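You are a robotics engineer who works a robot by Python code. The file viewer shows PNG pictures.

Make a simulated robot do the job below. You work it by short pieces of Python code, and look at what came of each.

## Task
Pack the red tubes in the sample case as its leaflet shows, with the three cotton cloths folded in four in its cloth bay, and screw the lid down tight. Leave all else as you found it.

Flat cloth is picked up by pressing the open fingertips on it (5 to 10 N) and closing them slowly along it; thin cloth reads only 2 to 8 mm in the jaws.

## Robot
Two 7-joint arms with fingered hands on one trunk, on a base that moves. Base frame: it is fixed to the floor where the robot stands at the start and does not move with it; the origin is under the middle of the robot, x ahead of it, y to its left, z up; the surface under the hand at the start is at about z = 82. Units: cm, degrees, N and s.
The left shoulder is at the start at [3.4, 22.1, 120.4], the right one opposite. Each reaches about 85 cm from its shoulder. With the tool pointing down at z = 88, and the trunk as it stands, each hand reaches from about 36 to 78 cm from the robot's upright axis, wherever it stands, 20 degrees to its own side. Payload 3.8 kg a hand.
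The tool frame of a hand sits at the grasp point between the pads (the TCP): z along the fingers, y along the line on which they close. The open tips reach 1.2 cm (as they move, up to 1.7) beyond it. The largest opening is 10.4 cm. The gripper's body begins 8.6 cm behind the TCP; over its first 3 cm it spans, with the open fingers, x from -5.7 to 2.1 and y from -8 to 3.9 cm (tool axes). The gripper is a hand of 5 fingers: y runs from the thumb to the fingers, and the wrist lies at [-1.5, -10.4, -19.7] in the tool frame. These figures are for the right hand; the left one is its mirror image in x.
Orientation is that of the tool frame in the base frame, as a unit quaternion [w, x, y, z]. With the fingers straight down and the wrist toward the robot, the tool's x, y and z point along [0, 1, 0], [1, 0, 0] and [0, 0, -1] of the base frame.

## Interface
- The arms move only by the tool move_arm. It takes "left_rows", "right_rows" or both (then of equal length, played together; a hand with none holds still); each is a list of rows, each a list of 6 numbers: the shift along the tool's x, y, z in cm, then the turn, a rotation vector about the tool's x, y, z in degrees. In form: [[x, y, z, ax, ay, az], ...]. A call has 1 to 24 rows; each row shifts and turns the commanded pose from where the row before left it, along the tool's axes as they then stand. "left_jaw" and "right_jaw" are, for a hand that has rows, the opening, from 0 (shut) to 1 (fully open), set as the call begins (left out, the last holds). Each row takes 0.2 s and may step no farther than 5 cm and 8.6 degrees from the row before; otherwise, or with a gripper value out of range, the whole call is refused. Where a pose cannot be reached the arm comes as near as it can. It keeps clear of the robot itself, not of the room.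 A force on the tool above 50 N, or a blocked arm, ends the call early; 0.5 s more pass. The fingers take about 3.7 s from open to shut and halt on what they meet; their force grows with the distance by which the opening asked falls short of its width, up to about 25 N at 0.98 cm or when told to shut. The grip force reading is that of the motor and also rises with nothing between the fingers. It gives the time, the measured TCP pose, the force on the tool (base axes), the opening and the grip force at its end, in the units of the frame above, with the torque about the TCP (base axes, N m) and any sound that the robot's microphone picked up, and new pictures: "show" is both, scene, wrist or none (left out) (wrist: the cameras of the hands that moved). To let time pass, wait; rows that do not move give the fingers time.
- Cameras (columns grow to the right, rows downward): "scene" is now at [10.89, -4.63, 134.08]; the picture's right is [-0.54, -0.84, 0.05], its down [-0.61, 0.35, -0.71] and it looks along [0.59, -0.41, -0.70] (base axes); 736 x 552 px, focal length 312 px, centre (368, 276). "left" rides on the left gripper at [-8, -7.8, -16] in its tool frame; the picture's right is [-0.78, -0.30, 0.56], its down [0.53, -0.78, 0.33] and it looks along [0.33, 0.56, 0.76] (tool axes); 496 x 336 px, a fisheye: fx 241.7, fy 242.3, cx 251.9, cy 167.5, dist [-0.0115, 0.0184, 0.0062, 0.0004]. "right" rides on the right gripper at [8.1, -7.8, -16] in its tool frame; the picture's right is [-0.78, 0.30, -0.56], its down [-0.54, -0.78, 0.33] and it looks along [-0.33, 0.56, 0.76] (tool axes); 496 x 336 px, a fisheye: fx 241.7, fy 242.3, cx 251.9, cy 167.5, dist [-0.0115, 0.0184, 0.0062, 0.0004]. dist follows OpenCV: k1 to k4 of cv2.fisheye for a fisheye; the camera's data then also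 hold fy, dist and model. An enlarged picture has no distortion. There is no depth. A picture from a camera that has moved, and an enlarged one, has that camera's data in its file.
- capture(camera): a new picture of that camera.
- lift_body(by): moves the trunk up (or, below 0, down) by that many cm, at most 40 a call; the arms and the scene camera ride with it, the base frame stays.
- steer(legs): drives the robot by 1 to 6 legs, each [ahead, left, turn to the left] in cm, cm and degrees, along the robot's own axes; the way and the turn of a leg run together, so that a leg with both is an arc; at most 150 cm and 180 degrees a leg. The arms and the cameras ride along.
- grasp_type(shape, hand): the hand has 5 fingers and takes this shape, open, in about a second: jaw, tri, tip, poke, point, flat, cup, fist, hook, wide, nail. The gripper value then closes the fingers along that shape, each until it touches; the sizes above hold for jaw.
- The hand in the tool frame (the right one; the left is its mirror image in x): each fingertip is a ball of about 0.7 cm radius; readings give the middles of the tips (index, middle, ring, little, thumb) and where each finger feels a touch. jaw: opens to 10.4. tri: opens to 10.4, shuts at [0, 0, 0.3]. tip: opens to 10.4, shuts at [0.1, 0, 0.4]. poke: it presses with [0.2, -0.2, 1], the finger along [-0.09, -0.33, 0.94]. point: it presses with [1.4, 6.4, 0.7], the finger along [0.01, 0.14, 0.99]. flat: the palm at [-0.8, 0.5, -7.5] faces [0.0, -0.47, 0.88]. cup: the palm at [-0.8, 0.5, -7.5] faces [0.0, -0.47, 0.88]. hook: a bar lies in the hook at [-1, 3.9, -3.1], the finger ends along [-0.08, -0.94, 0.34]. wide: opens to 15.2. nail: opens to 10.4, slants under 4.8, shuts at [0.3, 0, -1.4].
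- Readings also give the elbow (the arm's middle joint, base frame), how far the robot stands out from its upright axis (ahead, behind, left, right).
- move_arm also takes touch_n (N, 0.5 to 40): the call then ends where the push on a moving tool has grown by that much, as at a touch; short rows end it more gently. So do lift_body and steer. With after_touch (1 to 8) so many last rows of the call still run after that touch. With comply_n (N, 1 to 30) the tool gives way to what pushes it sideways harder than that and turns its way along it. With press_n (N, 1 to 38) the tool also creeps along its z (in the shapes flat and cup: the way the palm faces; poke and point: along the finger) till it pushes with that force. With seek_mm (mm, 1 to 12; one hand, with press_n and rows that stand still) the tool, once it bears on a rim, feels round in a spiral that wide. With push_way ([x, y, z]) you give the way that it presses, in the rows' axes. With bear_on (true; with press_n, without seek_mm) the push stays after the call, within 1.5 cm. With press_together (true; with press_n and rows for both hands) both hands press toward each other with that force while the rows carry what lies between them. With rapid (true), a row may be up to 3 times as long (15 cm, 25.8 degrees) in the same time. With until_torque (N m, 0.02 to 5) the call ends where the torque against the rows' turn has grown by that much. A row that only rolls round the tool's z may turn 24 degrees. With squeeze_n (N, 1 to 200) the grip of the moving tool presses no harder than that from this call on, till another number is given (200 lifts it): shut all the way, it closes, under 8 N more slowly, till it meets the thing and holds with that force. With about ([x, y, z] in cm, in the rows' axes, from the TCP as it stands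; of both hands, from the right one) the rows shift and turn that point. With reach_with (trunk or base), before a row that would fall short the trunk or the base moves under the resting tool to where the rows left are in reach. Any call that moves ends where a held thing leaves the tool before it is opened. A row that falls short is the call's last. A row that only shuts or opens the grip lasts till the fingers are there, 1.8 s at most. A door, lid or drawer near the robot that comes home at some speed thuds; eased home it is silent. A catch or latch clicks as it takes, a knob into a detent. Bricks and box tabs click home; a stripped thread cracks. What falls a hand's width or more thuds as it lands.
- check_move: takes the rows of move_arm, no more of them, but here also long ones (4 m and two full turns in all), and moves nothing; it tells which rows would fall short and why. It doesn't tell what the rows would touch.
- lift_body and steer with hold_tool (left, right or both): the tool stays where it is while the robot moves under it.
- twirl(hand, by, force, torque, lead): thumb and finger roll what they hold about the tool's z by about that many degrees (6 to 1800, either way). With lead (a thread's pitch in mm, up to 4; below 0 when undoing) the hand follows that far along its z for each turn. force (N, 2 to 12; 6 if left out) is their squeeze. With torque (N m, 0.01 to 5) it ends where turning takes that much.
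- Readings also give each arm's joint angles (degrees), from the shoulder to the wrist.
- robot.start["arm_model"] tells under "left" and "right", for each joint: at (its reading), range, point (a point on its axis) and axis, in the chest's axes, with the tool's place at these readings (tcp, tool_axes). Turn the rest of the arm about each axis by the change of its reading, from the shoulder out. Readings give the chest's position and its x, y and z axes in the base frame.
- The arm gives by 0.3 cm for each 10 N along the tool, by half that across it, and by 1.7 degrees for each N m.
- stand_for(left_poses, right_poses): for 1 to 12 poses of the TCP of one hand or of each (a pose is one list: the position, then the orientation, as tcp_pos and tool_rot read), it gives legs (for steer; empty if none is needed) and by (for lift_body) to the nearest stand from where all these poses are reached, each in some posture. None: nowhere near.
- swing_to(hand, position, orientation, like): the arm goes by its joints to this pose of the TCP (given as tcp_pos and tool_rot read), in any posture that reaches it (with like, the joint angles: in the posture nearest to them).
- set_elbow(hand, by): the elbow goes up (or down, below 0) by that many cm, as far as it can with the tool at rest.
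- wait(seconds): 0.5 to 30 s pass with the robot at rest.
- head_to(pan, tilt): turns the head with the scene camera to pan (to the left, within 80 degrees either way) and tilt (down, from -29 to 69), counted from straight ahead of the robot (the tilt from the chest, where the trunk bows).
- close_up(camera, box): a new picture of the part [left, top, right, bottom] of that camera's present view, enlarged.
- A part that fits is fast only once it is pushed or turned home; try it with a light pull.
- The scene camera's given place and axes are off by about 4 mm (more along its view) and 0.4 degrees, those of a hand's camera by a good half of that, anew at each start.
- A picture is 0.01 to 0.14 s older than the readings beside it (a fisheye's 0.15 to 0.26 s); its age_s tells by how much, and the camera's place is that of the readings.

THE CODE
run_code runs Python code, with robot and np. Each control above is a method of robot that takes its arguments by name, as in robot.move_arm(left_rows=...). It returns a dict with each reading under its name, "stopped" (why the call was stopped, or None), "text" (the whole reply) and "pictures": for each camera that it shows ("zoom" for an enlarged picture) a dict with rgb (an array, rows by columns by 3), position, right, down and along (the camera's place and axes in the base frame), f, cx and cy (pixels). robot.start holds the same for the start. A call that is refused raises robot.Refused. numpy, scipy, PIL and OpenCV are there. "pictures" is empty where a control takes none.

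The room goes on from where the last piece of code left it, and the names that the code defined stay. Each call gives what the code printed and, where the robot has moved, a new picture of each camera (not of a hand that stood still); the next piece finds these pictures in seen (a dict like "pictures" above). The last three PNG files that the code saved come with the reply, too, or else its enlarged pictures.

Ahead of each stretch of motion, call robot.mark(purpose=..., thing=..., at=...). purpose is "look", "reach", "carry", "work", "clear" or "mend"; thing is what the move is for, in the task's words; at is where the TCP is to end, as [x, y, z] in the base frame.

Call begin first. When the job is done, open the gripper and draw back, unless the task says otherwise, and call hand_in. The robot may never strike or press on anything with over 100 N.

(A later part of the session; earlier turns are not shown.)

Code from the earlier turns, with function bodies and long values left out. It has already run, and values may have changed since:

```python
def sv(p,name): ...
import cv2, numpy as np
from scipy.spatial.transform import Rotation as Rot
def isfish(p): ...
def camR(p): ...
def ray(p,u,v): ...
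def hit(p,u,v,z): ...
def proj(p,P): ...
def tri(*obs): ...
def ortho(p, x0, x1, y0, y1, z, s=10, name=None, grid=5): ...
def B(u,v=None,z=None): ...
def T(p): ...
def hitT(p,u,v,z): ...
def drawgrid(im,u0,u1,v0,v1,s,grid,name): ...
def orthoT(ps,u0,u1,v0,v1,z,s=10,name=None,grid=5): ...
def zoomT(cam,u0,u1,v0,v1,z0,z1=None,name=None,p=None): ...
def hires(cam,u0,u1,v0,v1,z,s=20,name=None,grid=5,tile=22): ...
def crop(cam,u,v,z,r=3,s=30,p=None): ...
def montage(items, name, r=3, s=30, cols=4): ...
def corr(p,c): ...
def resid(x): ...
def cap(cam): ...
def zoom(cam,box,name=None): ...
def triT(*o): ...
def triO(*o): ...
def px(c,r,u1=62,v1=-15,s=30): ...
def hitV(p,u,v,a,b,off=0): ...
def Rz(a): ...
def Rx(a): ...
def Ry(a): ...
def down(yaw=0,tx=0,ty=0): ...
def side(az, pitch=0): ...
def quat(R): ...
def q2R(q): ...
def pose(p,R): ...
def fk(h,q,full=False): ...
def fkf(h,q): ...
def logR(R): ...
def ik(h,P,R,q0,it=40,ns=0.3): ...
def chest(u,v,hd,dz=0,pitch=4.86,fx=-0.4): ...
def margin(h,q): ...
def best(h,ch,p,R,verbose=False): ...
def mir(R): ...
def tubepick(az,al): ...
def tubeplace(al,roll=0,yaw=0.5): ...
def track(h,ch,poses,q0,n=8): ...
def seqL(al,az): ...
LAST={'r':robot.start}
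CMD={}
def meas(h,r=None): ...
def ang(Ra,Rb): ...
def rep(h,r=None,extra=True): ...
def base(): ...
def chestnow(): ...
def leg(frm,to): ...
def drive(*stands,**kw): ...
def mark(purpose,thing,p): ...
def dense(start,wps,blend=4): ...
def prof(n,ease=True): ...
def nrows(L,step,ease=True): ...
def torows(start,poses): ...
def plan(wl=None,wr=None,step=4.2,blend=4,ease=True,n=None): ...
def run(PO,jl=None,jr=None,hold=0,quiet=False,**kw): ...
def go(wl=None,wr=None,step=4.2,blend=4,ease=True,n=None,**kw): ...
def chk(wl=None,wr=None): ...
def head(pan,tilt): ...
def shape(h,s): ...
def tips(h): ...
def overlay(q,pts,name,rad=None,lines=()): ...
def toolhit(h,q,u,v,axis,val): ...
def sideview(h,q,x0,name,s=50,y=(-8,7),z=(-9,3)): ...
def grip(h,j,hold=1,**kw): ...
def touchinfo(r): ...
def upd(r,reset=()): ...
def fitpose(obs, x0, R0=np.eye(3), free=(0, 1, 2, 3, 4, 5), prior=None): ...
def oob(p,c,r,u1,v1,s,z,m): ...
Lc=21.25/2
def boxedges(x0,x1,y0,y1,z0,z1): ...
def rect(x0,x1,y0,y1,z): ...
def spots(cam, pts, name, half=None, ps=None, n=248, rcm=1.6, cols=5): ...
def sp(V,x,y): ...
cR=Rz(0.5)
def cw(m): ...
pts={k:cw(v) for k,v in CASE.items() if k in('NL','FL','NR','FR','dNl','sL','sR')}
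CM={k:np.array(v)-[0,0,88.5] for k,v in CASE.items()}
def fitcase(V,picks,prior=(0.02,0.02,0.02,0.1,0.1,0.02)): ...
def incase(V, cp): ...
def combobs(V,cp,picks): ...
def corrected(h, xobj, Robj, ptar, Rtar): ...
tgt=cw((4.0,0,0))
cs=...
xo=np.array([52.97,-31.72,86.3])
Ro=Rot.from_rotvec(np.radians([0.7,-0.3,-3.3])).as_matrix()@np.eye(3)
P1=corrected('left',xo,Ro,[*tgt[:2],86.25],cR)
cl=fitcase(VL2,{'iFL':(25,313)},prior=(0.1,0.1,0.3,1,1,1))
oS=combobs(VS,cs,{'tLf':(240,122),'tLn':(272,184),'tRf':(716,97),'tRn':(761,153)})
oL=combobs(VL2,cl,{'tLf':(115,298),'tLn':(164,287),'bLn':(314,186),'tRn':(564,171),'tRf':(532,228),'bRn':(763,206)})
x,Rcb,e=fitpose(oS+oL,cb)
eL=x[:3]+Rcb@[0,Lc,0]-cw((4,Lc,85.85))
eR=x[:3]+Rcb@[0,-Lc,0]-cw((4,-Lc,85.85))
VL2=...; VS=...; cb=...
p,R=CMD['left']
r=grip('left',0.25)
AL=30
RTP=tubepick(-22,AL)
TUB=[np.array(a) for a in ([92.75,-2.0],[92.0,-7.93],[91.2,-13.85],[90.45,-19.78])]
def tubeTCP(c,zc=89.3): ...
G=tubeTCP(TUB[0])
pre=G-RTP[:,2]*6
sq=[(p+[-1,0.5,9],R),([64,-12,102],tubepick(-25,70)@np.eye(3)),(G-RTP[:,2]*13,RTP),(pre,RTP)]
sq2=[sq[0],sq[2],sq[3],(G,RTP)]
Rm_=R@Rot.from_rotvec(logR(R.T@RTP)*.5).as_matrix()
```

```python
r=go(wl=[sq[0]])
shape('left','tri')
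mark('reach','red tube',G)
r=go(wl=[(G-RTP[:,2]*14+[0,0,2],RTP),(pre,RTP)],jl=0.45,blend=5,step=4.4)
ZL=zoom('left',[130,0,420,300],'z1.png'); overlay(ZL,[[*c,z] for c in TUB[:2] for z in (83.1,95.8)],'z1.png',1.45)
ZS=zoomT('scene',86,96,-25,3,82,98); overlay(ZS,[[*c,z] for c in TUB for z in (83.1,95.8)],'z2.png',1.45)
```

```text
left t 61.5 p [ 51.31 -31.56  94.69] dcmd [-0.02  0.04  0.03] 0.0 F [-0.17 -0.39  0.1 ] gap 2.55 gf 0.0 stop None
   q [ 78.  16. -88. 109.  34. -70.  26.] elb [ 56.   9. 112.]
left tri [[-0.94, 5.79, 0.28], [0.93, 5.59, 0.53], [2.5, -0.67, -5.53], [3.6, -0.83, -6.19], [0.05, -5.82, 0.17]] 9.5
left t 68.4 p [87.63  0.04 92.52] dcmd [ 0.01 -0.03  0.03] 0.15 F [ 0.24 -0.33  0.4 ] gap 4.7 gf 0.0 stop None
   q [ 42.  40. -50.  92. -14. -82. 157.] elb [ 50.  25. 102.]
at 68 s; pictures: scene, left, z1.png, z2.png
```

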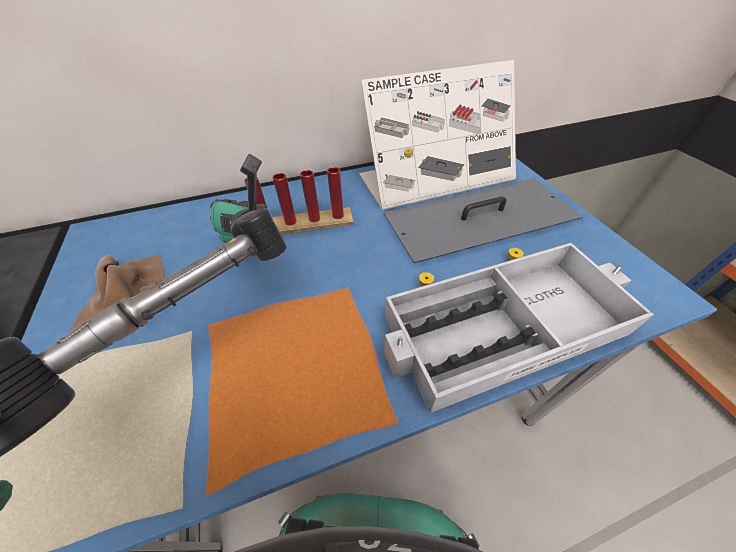

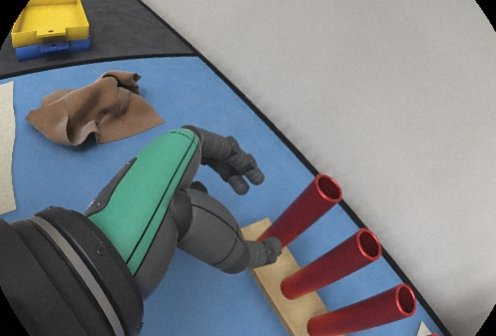

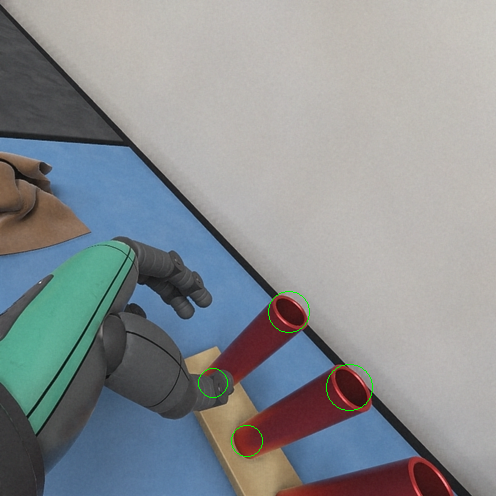

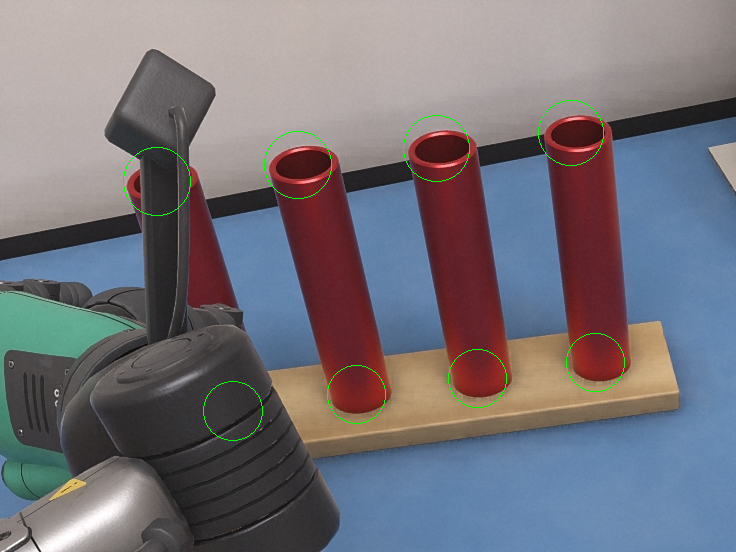

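```python
def rimfit(q,Pg,rad=1.45):
    # centre of a tube's top rim from the red outline near a guess
    pass
CLn=cap('left'); VT=spots('left',{f't{i}':np.array([*TUB[i],95.8]) for i in range(4)},'m1.png',rcm=2.2,n=300,cols=4)
for z in (95.5,95.8,96.1): print(z,hitT(ZL,288,313,z),hitT(ZL,353,388,z),hitT(ZL,430,479,z))
```

```text
95.5 [93.02 -1.98 95.5 ] [92.6  -8.21 95.5 ] [ 92.08 -13.98  95.5 ]
95.8 [92.58 -2.02 95.8 ] [92.18 -8.1  95.8 ] [ 91.67 -13.72  95.8 ]
96.1 [92.15 -2.06 96.1 ] [91.76 -7.98 96.1 ] [ 91.26 -13.46  96.1 ]
at 68 s; pictures: m1.png
```

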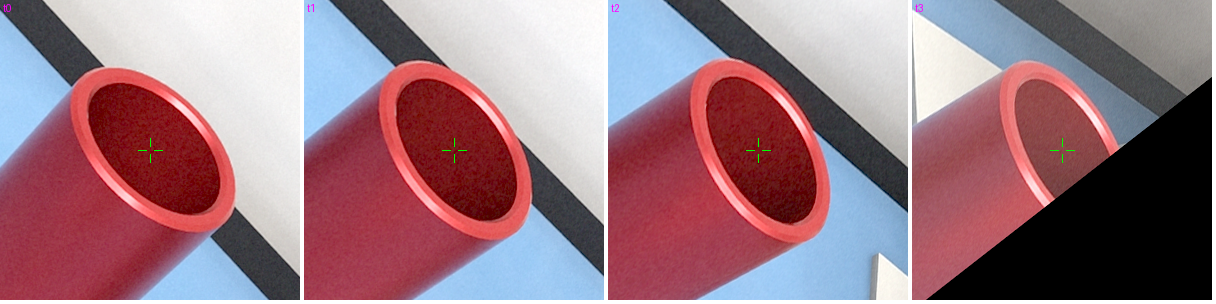

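```python
G=tubeTCP(TUB[0],89.4)
r=go(wl=[(G,RTP)],step=2.0,touch_n=3)
if not r['stopped']:
    r=run({'left':[CMD['left']]},jl=0,squeeze_n=12); touchinfo(r); print(r['left_fingertips'])
q=zoom('left',[190,90,400,300]); overlay(q,tips('left')[[0,1,4]],'z1.png',0.7)
```

```text
left t 71.1 p [92.5  -1.89 89.61] dcmd [ 0.05 -0.02  0.02] 0.15 F [ 0.41 -0.48  0.  ] gap 4.7 gf 0.2 stop None
   q [ 47.  31. -51.  73. -17. -73. 157.] elb [ 51.  20. 102.]
left t 72.8 p [92.46 -1.86 89.65] dcmd [0.02 0.02 0.06] 0.06 F [ 0.35 -0.07  0.5 ] gap 2.25 gf 12.0 stop None
   q [ 47.  31. -51.  74. -17. -73. 157.] elb [ 51.  20. 102.]
[('left_touch', [[-0.82, 1.34, 0.34], [0.73, 1.31, 0.63], None, None, [-0.11, -1.72, 0.36]])]
[[-0.94, 1.71, 0.48], [0.91, 1.64, 0.43], [2.56, -0.69, -5.96], [3.66, -0.7, -6.61], [0.0, -2.21, 0.34]]
at 73 s; pictures: scene, left, z1.png
```

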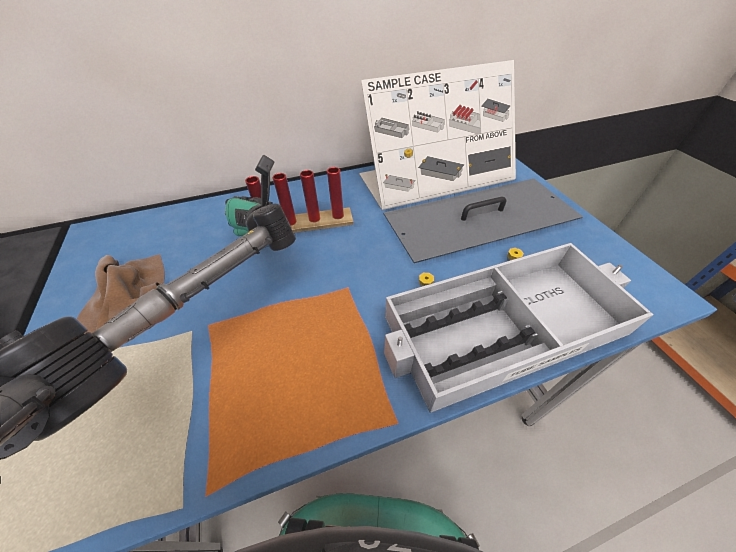

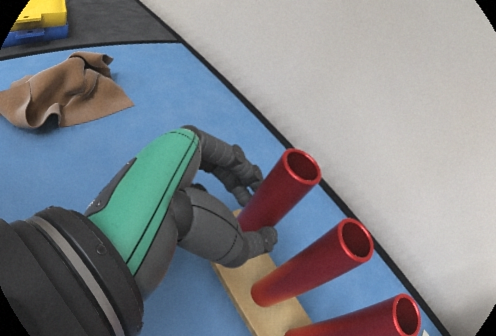

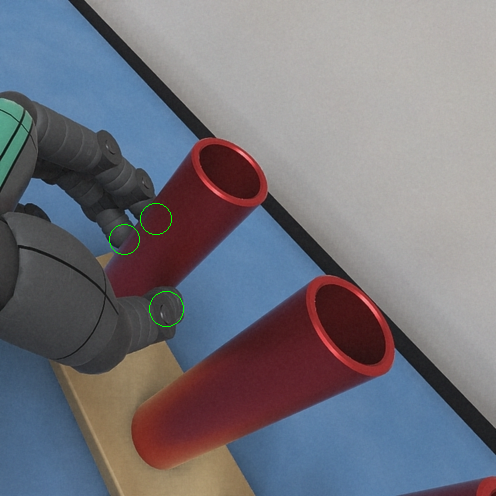

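```python
pm,Rm=meas('left'); TOFF=Rm.T@(np.array([*TUB[0],89.38])-pm); TAX=Rm.T@np.array([0,0,1.]); print(TOFF,TAX)
p,R=CMD['left']
mark('carry','red tube',[48.7,-39,86.2])
r=go(wl=[(p+[0,0,7],R)],step=2.2); touchinfo(r)
zoom('left',[170,100,400,336],'z1.png'); zoomT('scene',86,96,-14,6,82,100,name='z2.png');
```

```text
[ 0.07 -0.03  0.41] [-0.87  0.   -0.5 ]
left t 74.4 p [92.52 -1.89 96.54] dcmd [ 0.07 -0.01 -0.05] 0.06 F [-0.07 -0.35 -0.9 ] gap 2.23 gf 12.1 stop None
   q [ 50.  34. -48.  82. -12. -79. 150.] elb [ 52.  21. 104.]
[('left_touch', [[-0.79, 1.28, 0.4], [0.73, 1.32, 0.46], None, None, [0.02, -1.62, 0.4]])]
at 74 s; pictures: scene, left, z1.png, z2.png
```

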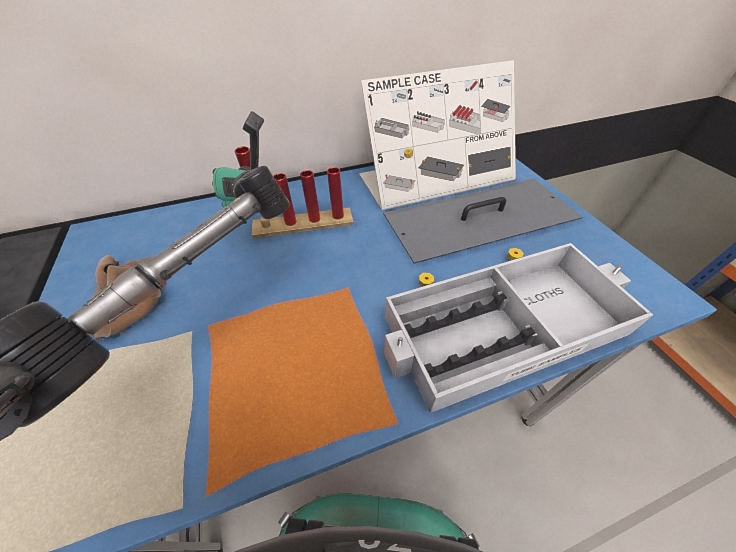

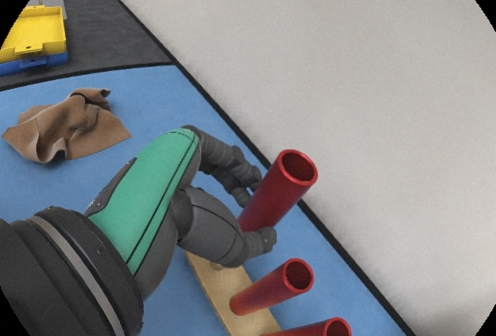

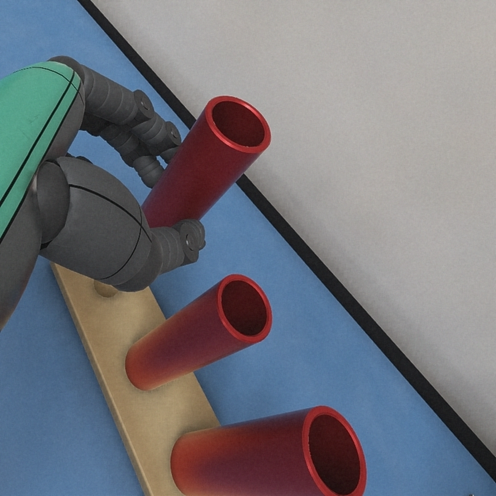

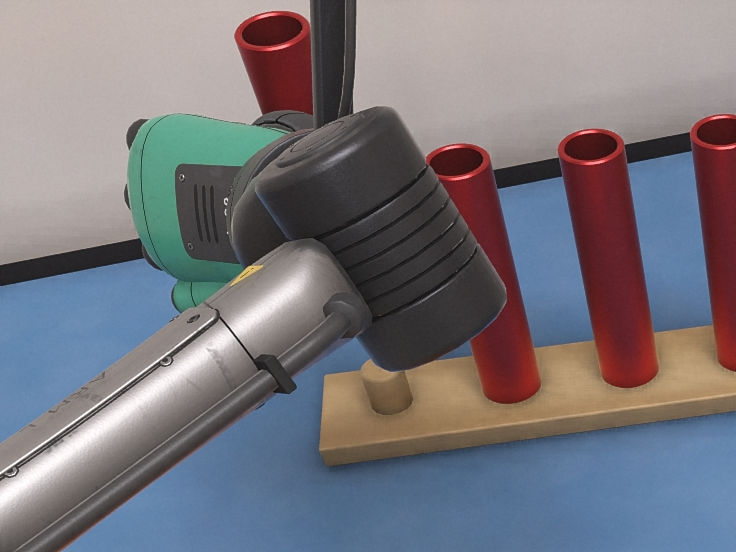

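```python
NOTCH=[7.125,2.375,-2.375,-7.125]
def tubeTarget(k,roll,z,du=0,dv=0):
    Rt=tubeplace(AL,roll,0.5); c=cw((du,NOTCH[k]+dv,z)); return c-Rt@TOFF,Rt
def tubeoverlay(cam,box,name,c,ax,L=12.9):
    q=zoom(cam,box) if box is not None else None
    if q is None: q=zoomT(cam,c[0]-9,c[0]+9,c[1]-7,c[1]+7,84,c[2]+2)
    e1=np.cross(ax,[0,1,0.]); e1/=np.linalg.norm(e1); e2=np.cross(ax,e1); th=np.linspace(0,2*np.pi,40)
    lines=[[c+s*ax*L/2+1.45*(np.cos(t)*e1+np.sin(t)*e2) for t in th] for s in (1,-1)]
    overlay(q,[],name,lines=lines); return q
Ph,Rt=tubeTarget(3,-25,91.0,dv=0.1)
p,R=CMD['left']
sq=[(p-R[:,2]*np.array([1,1,0])*8+[0,0,2.5],R),(Ph+[3,4,6],Rt),(Ph+[0,0,2],Rt),(Ph,Rt)]
for o in track('left',chestnow(),sq+[(Ph-[0,0,5],Rt)],LAST['r']['left_joint angles'],n=12): print(round(o[0]),round(o[1],1),round(o[2]),o[3].round(),o[4].round(),o[5].round())
chk(wl=sq+[(Ph-[0,0,5],Rt)])
at,L=dense(CMD['left'],sq,5)
for s_ in np.linspace(0,L,14):
    P,Rr=at(s_); print(P.round(1),'ends',(P+Rr@(TOFF+6.5*TAX)).round(1),(P+Rr@(TOFF-6.5*TAX)).round(1),'cam',(P+Rr@[-8,-7.8,-16]).round(1))
```

```text
26 0.0 94 [ 23.   7.  -7. 103. -40. -74. 117.] [40. 14. 94.] [ 66.  -2. 108.]
21 0.0 92 [ 49.  18. -70. 115.   2. -58.  20.] [ 50.  13. 100.] [ 43. -18. 109.]
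30 0.0 98 [ 45.   9. -73. 106.  -6. -55.  22.] [47. 10. 98.] [ 40. -22. 105.]
32 0.0 98 [ 42.   9. -74. 104.  -9. -53.  23.] [46. 10. 98.] [ 40. -22. 103.]
32 0.0 96 [ 37.   9. -74.  98. -15. -46.  25.] [44. 11. 96.] [ 40. -22.  98.]
every row is in reach
left fingertips at the last pose, as now bent (base frame): [[29.5, -55.6, 86.3], [31.0, -55.7, 87.1], [30.9, -50.5, 92.4], [31.8, -50.3, 93.2], [31.5, -52.3, 85.2]]
[92.4 -1.9 96.6] ends [ 92.7  -2.  102.8] [92.7 -2.  89.8] cam [ 80.4  -5.4 111.5]
[86.4 -0.  98.8] ends [ 86.6  -0.3 105. ] [86.7 -0.  92. ] cam [ 74.1  -3.6 113.5]
[82.8 -2.6 98.9] ends [ 82.6  -3.7 105.1] [83.6 -1.7 92.2] cam [ 69.2  -6.3 112.4]
[79.6 -5.8 98.8] ends [ 78.7  -7.8 104.6] [81.1 -4.1 92.4] cam [ 64.6  -9.3 110.6]
[76.5 -9.1 98.6] ends [ 74.8 -11.8 104. ] [78.7 -6.7 92.7] cam [ 60.1 -11.9 108.9]
[ 73.3 -12.4  98.4] ends [ 70.8 -15.5 103.2] [76.3 -9.5 93.1] cam [ 55.9 -14.  107.2]
[ 70.1 -15.6  98.3] ends [ 66.8 -19.  102.3] [ 74.  -12.5  93.7] cam [ 52.1 -15.7 105.7]
[ 67.  -18.9  98.1] ends [ 62.8 -22.3 101.3] [ 71.6 -15.7  94.3] cam [ 48.6 -17.1 104.4]
[ 63.8 -22.1  97.9] ends [ 59.  -25.3 100.3] [ 69.1 -19.3  95. ] cam [ 45.4 -18.4 103.4]
[ 60.6 -25.4  97.8] ends [ 55.2 -28.   99.3] [ 66.6 -23.   95.6] cam [ 42.7 -19.6 102.8]
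[ 57.4 -28.7  97.6] ends [ 51.6 -30.6  98.4] [ 63.9 -27.   96.2] cam [ 40.2 -20.8 102.5]
[ 54.3 -31.9  97.4] ends [ 48.1 -33.   97.6] [ 61.  -31.1  96.7] cam [ 38.1 -22.2 102.6]
[ 51.  -35.4  96.5] ends [ 44.8 -35.7  96.2] [ 57.8 -35.4  96.1] cam [ 35.9 -24.4 102.1]
[ 48.5 -38.8  91.3] ends [ 42.3 -38.9  91. ] [ 55.3 -38.8  91. ] cam [ 33.5 -27.7  96.9]
at 74 s; pictures: scene
```

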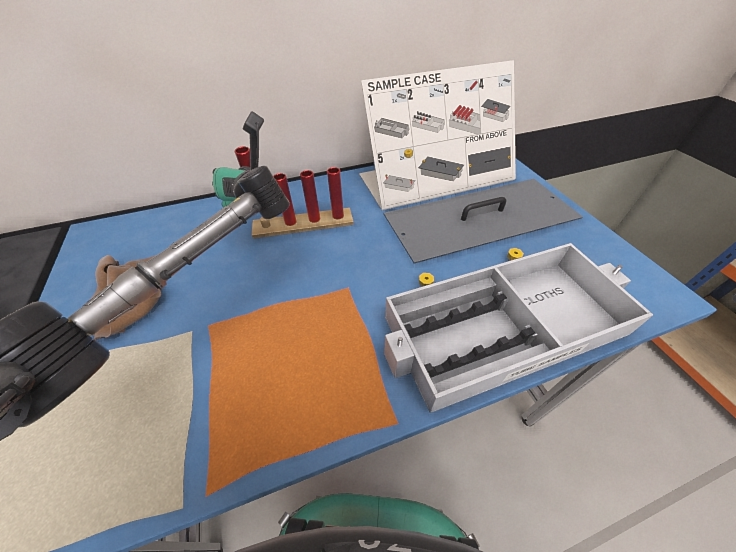

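```python
r=go(wl=sq,blend=5,step=4.4,hold=1); touchinfo(r); print(r['left_fingertips'])
pm,Rm=meas('left'); c=pm+Rm@TOFF; ax=Rm@TAX; print(c,ax)
ZL=tubeoverlay('left',[190,60,420,290],'z1.png',c,ax); ZS=tubeoverlay('scene',None,'z2.png',c,ax)
```

```text
left t 80.3 p [ 48.55 -38.79  91.25] dcmd [ 0.04 -0.03 -0.05] 0.23 F [ 0.09 -0.5  -0.6 ] gap 2.23 gf 12.1 stop None
   q [ 71.  11. -99. 103.  -4. -56.  54.] elb [ 54.   8. 108.]
[('left_touch', [[-0.83, 1.29, 0.45], [0.81, 1.17, 0.53], None, None, [-0.1, -1.72, 0.4]])]
[[-0.86, 1.73, 0.5], [0.91, 1.64, 0.43], [2.54, -0.52, -6.4], [3.74, -0.63, -6.91], [0.0, -2.21, 0.34]]
[ 48.82 -38.91  90.95] [-1.   -0.01  0.  ]
at 80 s; pictures: scene, left, z1.png, z2.png
```

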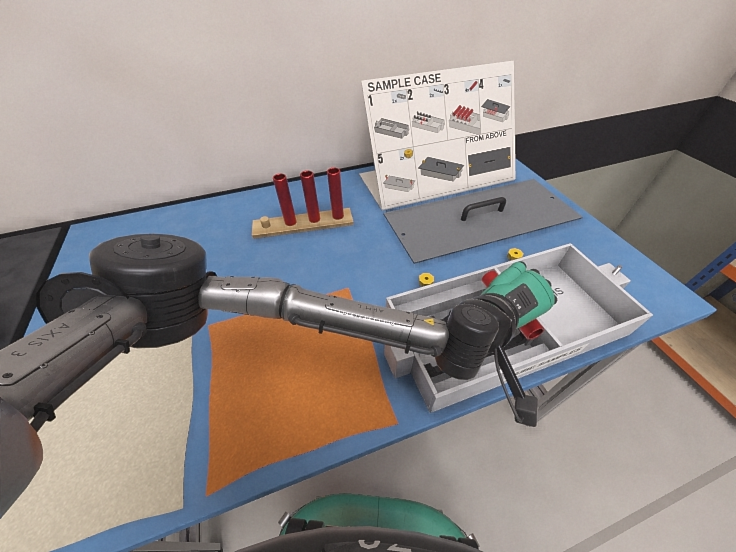

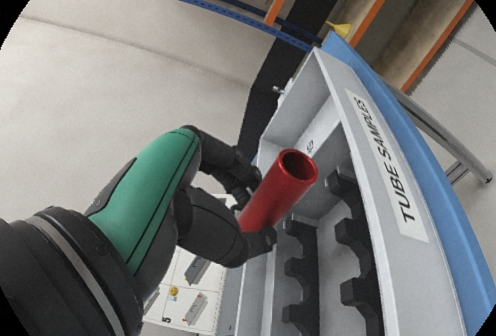

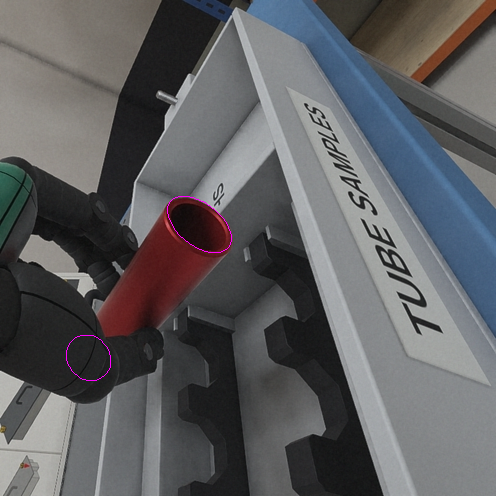

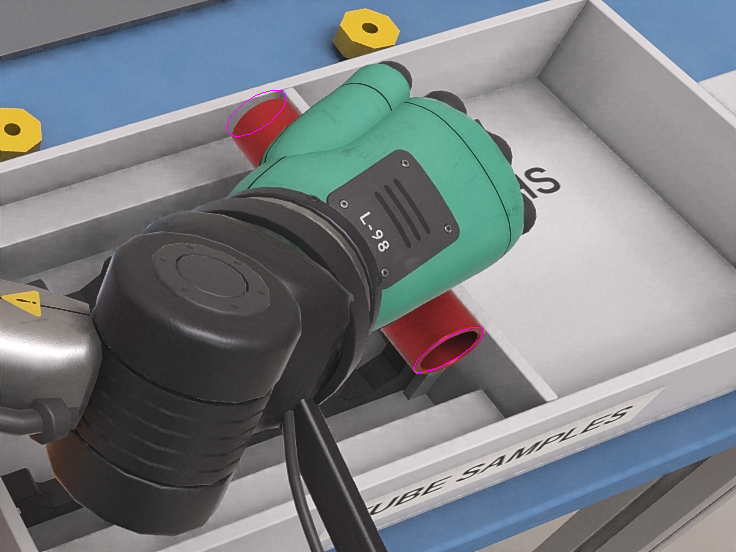

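```python
Pl,Rt=tubeTarget(3,-25,85.45,du=0.1,dv=0.0)
r=go(wl=[(Pl+[0,0,3.5],Rt),(Pl,Rt)],step=1.2,blend=1,touch_n=2.5); touchinfo(r); print(r['left_fingertips'],r['left_moment'])
pm,Rm=meas('left'); c=pm+Rm@TOFF; ax=Rm@TAX; print(c,ax)
ZL=tubeoverlay('left',[190,60,420,290],'z1.png',c,ax); ZS=tubeoverlay('scene',None,'z2.png',c,ax)
```

```text
TEXT: ["left joints allow a turn about the tool's z of: [70.0, -80.0]", "stopped in row 7 (left hand): the force on the tool changed by as much as was asked; the commanded pose now lies on the row's line, as far along as the tool got"]
left t 83.4 p [ 48.58 -38.93  85.99] dcmd [0. 0. 0.] 0.0 F [ 0.35 -2.23  0.5 ] gap 2.2 gf 11.9 stop stopped in row 7 (left hand): the force on the tool changed by as much as was asked; the commanded pose now lies on the row's line, as far along as the tool got
   q [  66.   10. -102.   97.  -12.  -52.   58.] elb [ 52.   8. 106.]
[('left_touch', [[-0.95, 1.34, 0.37], [0.7, 1.23, 0.45], None, None, [-0.03, -1.61, 0.38]])]
[[-0.92, 1.72, 0.34], [0.91, 1.71, 0.3], [2.53, -0.41, -6.64], [3.74, -0.63, -6.91], [-0.15, -2.23, 0.33]] [-0.02, -0.03, 0.05]
[ 48.85 -39.04  85.69] [-1.   -0.01  0.  ]
at 83 s; pictures: scene, left, z1.png, z2.png
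```

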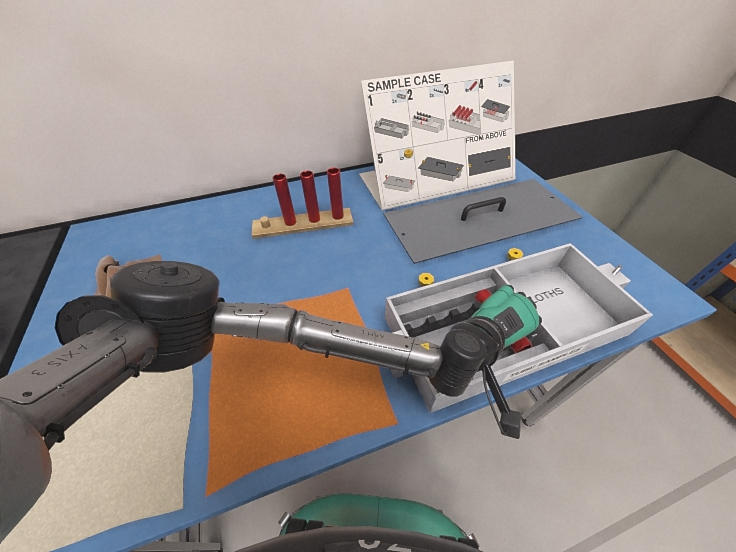

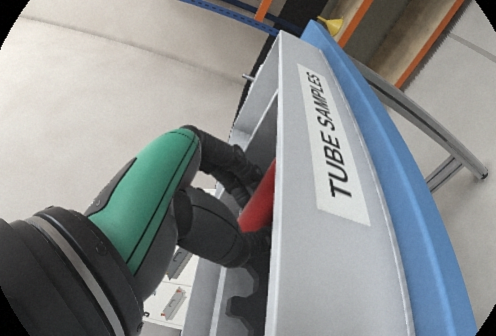

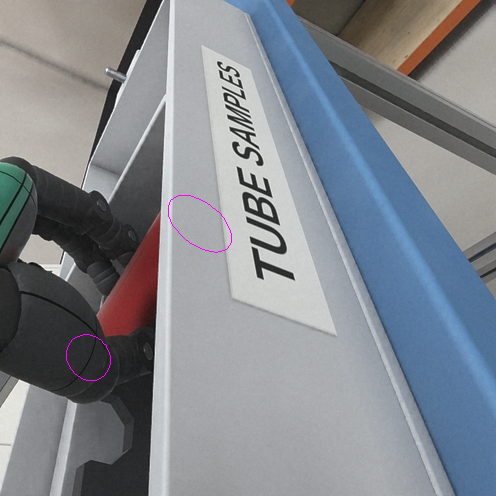

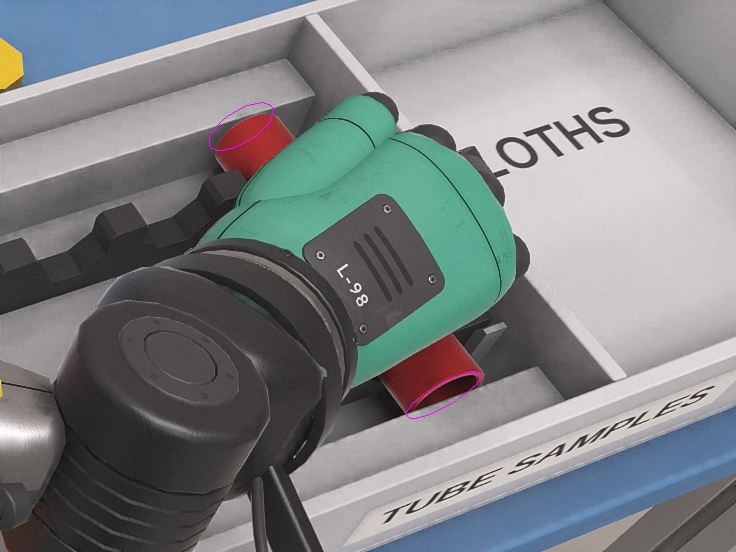

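```python
def release_and_next(i,j=0.31):
    p,R=CMD['left']; mark('clear','red tube',p-R[:,2]*8)
    r=grip('left',j)
    r=go(wl=[(p-R[:,2]*4+[0,0,0.8],R),(p-R[:,2]*6+[1,0,4],R)],step=3.5,blend=2)
    q=zoomT('scene',38,58,-46,-18,83,92,name='z2.png')
    if i is None: return
    G=tubeTCP(TUB[i],89.45); pre=G-RTP[:,2]*6
    mark('reach','red tube',G)
    sq=[(G-RTP[:,2]*14+[0,0,2],RTP),(pre,RTP)]
    for o in track('left',chestnow(),sq+[(G,RTP)],LAST['r']['left_joint angles'],n=12): print(round(o[0]),round(o[1],1),round(o[2]),o[3].round(),o[4].round(),o[5].round())
    chk(wl=sq+[(G,RTP)])
    r=go(wl=sq,jl=0.45,blend=5,step=4.4)
    spots('left',{f't{k}':np.array([*TUB[k],95.8]) for k in range(i,4)},'m1.png',rcm=2.2,n=300,cols=4)
    zoomT('scene',38,58,-46,-18,83,92,name='z2.png')
release_and_next(1)
```

```text
left t 84.9 p [ 48.58 -38.86  85.98] dcmd [ 0.    0.08 -0.01] 0.11 F [-0.   -0.54 -0.4 ] gap 3.27 gf 0.0 stop None
   q [  66.   10. -102.   97.  -12.  -52.   58.] elb [ 52.   8. 106.]
left t 86.4 p [ 46.53 -36.71  94.74] dcmd [-0.04  0.05  0.04] 0.16 F [ 0.32 -1.06  0.4 ] gap 3.27 gf 0.1 stop None
   q [ 73.  14. -97. 113.  -1. -62.  52.] elb [ 54.   9. 109.]
22 0.0 93 [ 20.   8. -17. 109. -43. -82. 123.] [39. 15. 93.] [ 60.  -6. 107.]
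24 0.0 93 [ 27.   1. -12.  86. -50. -68. 129.] [40. 10. 94.] [ 66.  -9. 101.]
22 0.0 95 [ 37.  -1. -11.  66. -53. -61. 137.] [44.  8. 97.] [ 71. -11.  98.]
every row is in reach
left fingertips at the last pose, as now bent (base frame): [[84.4, -40.1, 90.2], [83.8, -39.5, 88.7], [77.5, -37.6, 90.3], [76.6, -37.0, 89.6], [80.8, -43.1, 89.5]]
left t 91.5 p [86.93 -5.82 92.75] dcmd [0.05 0.04 0.11] 0.05 F [-0.07 -0.35  0.  ] gap 4.55 gf 0.2 stop None
   q [ 44.  29. -49.  86. -20. -85. 154.] elb [ 50.  20. 101.]
at 91 s; pictures: scene, left, m1.png, z2.png
```

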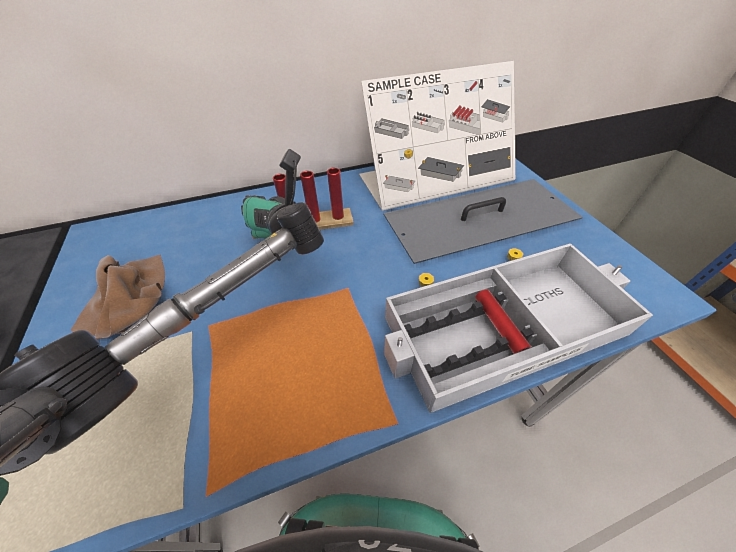

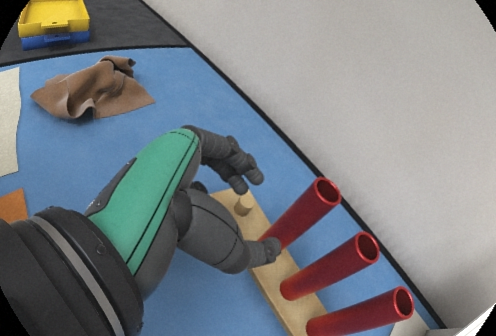

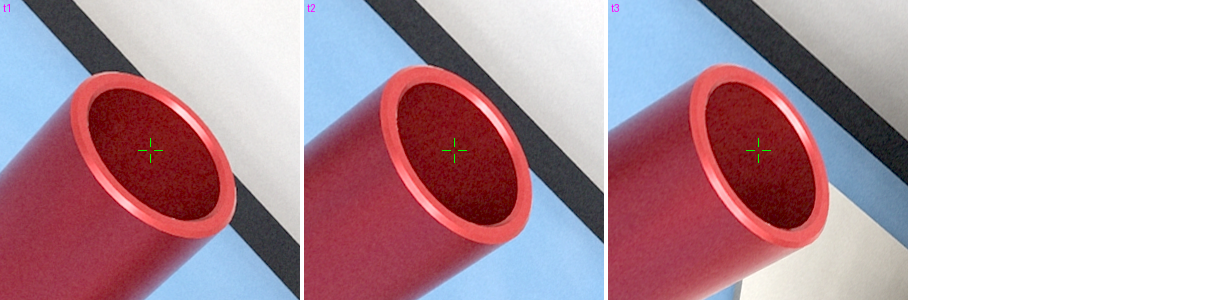

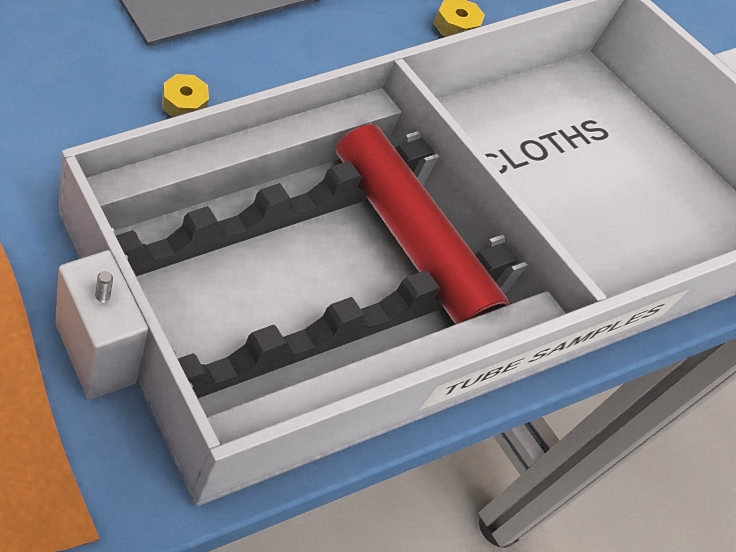

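```python
def pick_carry(i,k,roll):
    global TOFF,TAX
    G=tubeTCP(TUB[i],89.45)
    r=go(wl=[(G,RTP)],step=2.0,touch_n=3)
    if r['stopped']: return
    r=run({'left':[CMD['left']]},jl=0,squeeze_n=12); touchinfo(r)
    if not 1.9<r['left_finger_gap']<2.9: return
    pm,Rm=meas('left'); TOFF=Rm.T@(np.array([*TUB[i],89.48])-pm); TAX=Rm.T@np.array([0,0,1.])
    p,R=CMD['left']; Ph,Rt=tubeTarget(k,roll,91.0,dv=-0.15)
    mark('carry','red tube',Ph-[0,0,5])
    sq=[(p+[0,0,6],R),(p-R[:,2]*np.array([1,1,0])*8+[0,0,8.5],R),(Ph+[3,3,6],Rt),(Ph+[0,0,2],Rt),(Ph,Rt)]
    for o in track('left',chestnow(),sq+[(Ph-[0,0,5],Rt)],LAST['r']['left_joint angles'],n=12): print(round(o[0]),round(o[1],1),round(o[2]),o[3].round(),o[4].round(),o[5].round())
    chk(wl=sq+[(Ph-[0,0,5],Rt)])
    r=go(wl=sq,blend=2.5,step=4.2,hold=1); touchinfo(r)
    pm,Rm=meas('left'); c=pm+Rm@TOFF; ax=Rm@TAX; print(c,ax)
    tubeoverlay('left',[190,60,420,290],'z1.png',c,ax,12.65); tubeoverlay('scene',None,'z2.png',c,ax,12.65)
pick_carry(1,0,20)
```

```text
left t 94.3 p [91.74 -7.76 89.65] dcmd [0.05 0.05 0.01] 0.07 F [ 0.39 -0.17  0.2 ] gap 4.55 gf 0.0 stop None
   q [ 49.  21. -50.  66. -22. -74. 156.] elb [ 51.  15. 102.]
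left t 96.0 p [91.71 -7.73 89.65] dcmd [0.01 0.08 0.01] 0.13 F [ 0.2  -0.24  0.3 ] gap 2.5 gf 11.7 stop None
   q [ 49.  21. -50.  66. -22. -74. 156.] elb [ 51.  15. 102.]
[('left_touch', [[-0.85, 1.58, 0.27], [0.79, 1.49, 0.49], None, None, [0.06, -1.42, 0.36]])]
20 0.0 98 [ 39.   1. -13.  73. -47. -68. 130.] [45.  8. 98.] [ 71. -11. 104.]
24 0.0 94 [ 27.   1. -12.  96. -47. -75. 122.] [41. 10. 94.] [ 65.  -8. 107.]
12 0.0 93 [  62.   16.  -68.  117.   34. -103.    0.] [ 53.  11. 106.] [ 43. -18. 118.]
15 0.0 107 [ 88.  12. -96. 112.  49. -84.  23.] [ 56.   7. 117.] [ 40. -21. 114.]
32 0.0 116 [ 88.  12. -99. 111.  48. -81.  25.] [ 56.   7. 116.] [ 40. -21. 112.]
33 0.0 112 [ 78.  12. -99. 107.  39. -81.  22.] [ 55.   8. 112.] [ 40. -21. 107.]
every row is in reach
left fingertips at the last pose, as now bent (base frame): [[34.7, -42.5, 84.9], [36.0, -43.3, 85.8], [34.4, -42.4, 92.7], [35.0, -42.9, 93.7], [36.6, -39.6, 86.8]]
left t 103.3 p [ 48.53 -25.02  91.29] dcmd [ 0.04  0.06 -0.01] 0.18 F [ 0.35 -0.07 -0.4 ] gap 2.38 gf 11.8 stop None
   q [ 75.  13. -89. 111.  40. -89.  16.] elb [ 55.   8. 110.]
[('left_touch', [[-0.7, 1.48, 0.35], [0.85, 1.35, 0.47], None, None, [-0.04, -1.47, 0.42]])]
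[ 48.7  -24.82  90.99] [-1.   -0.01  0.01]
at 103 s; pictures: scene, left, z1.png, z2.png
```

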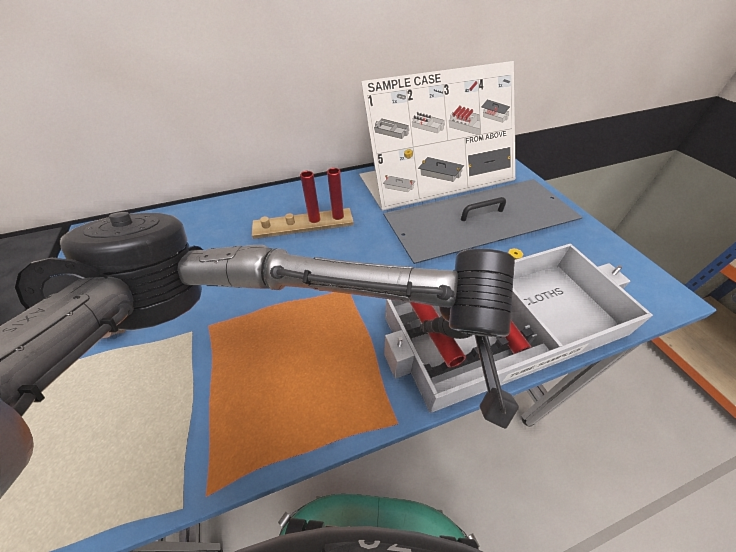

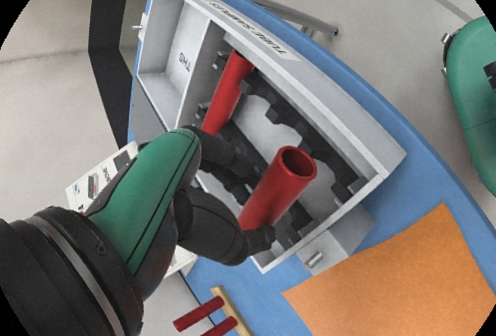

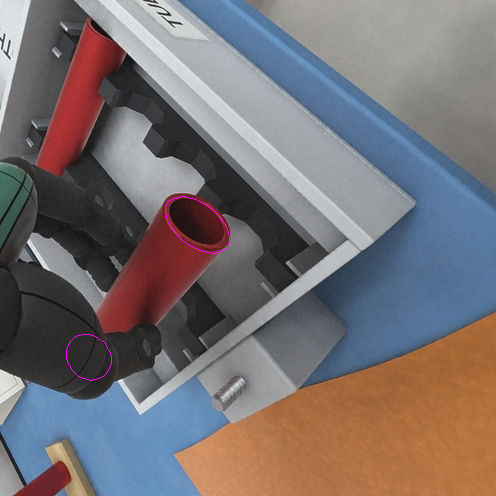

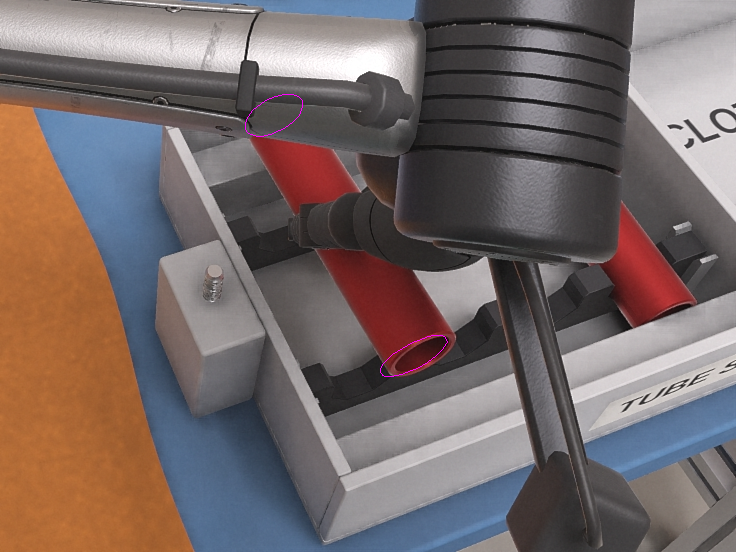

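```python
def lower(k,roll,z=85.45,du=0.1,dv=-0.1):
    Pl,Rt=tubeTarget(k,roll,z,du=du,dv=dv)
    r=go(wl=[(Pl+[0,0,3.5],Rt),(Pl,Rt)],step=1.2,blend=1,touch_n=2.5); touchinfo(r); print(r['left_moment'])
    pm,Rm=meas('left'); c=pm+Rm@TOFF; ax=Rm@TAX; print(c,ax)
    tubeoverlay('scene',None,'z2.png',c,ax,12.65); return c
c=lower(0,20)
```

```text
TEXT: ["left joints allow a turn about the tool's z of: [120.0, -90.0]", "stopped in row 7 (left hand): the force on the tool changed by as much as was asked; the commanded pose now lies on the row's line, as far along as the tool got"]
left t 106.2 p [ 48.69 -24.96  86.2 ] dcmd [0. 0. 0.] 0.0 F [ 0.46  0.19 -0.5 ] gap 2.4 gf 11.9 stop stopped in row 7 (left hand): the force on the tool changed by as much as was asked; the commanded pose now lies on the row's line, as far along as the tool got
   q [ 71.  13. -94. 108.  35. -84.  18.] elb [ 54.   9. 109.]
[('left_touch', [[-0.74, 1.42, 0.25], [0.86, 1.41, 0.5], None, None, [0.03, -1.51, 0.42]])]
[0.09, 0.09, -0.01]
[ 48.86 -24.77  85.9 ] [-1.   -0.01  0.01]
at 106 s; pictures: scene, left, z2.png
```

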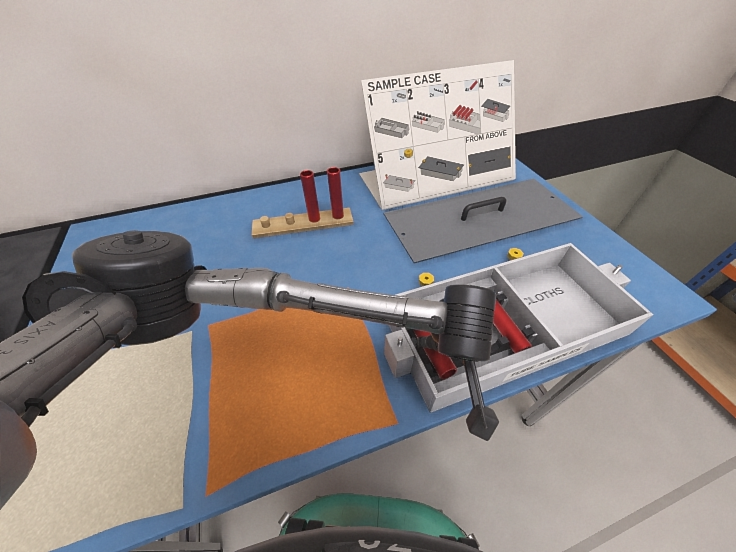

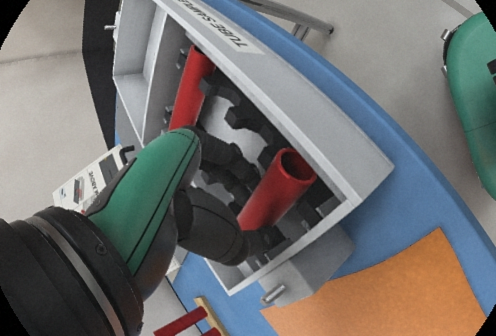

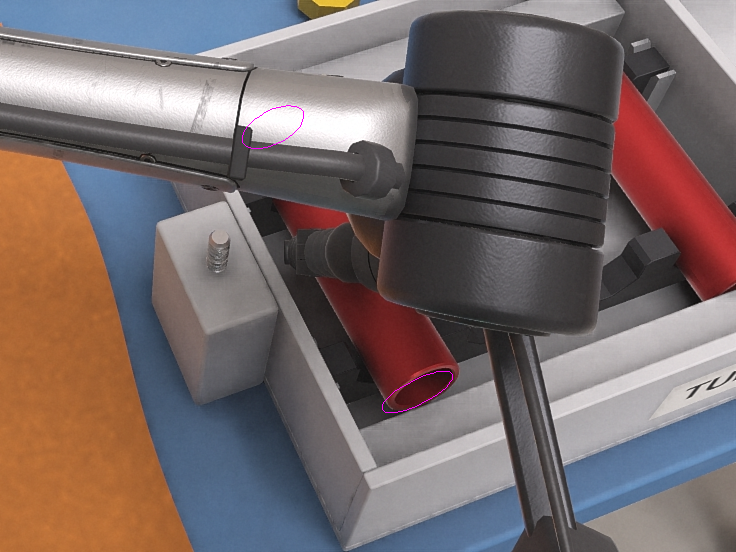

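```python
release_and_next(2)
```

```text
left t 107.7 p [ 48.68 -25.    86.2 ] dcmd [-0.02 -0.04  0.  ] 0.11 F [ 0.3 -0.2  0.2] gap 3.1 gf 0.0 stop None
   q [ 71.  13. -94. 108.  35. -84.  18.] elb [ 54.   9. 109.]
left t 109.1 p [ 46.67 -26.85  95.11] dcmd [-0.06 -0.1   0.01] 0.0 F [ 0.2  -0.24  0.  ] gap 3.08 gf 0.1 stop None
   q [ 77.   8. -85. 110.  43. -94.  16.] elb [ 54.   5. 112.]
16 0.0 95 [ 30.  12. -31. 102. -40. -92. 133.] [43. 14. 95.] [ 59. -12. 107.]
21 0.0 94 [ 32.  -2. -19.  78. -52. -72. 136.] [42.  7. 96.] [ 66. -15. 101.]
19 0.0 96 [ 44.  -4. -18.  55. -54. -64. 145.] [45.  5. 99.] [ 70. -17.  98.]
every row is in reach
left fingertips at the last pose, as now bent (base frame): [[81.4, -45.3, 90.5], [80.8, -44.7, 88.9], [74.4, -42.7, 90.5], [73.5, -42.0, 89.9], [77.8, -48.3, 89.8]]
left t 116.1 p [ 86.02 -11.78  92.92] dcmd [-0.06  0.    0.28] 0.65 F [ 0.3 -0.2  0. ] gap 4.4 gf 0.1 stop None
   q [ 48.  19. -52.  78. -23. -87. 155.] elb [ 50.  14. 101.]
at 116 s; pictures: scene, left, m1.png, z2.png
```

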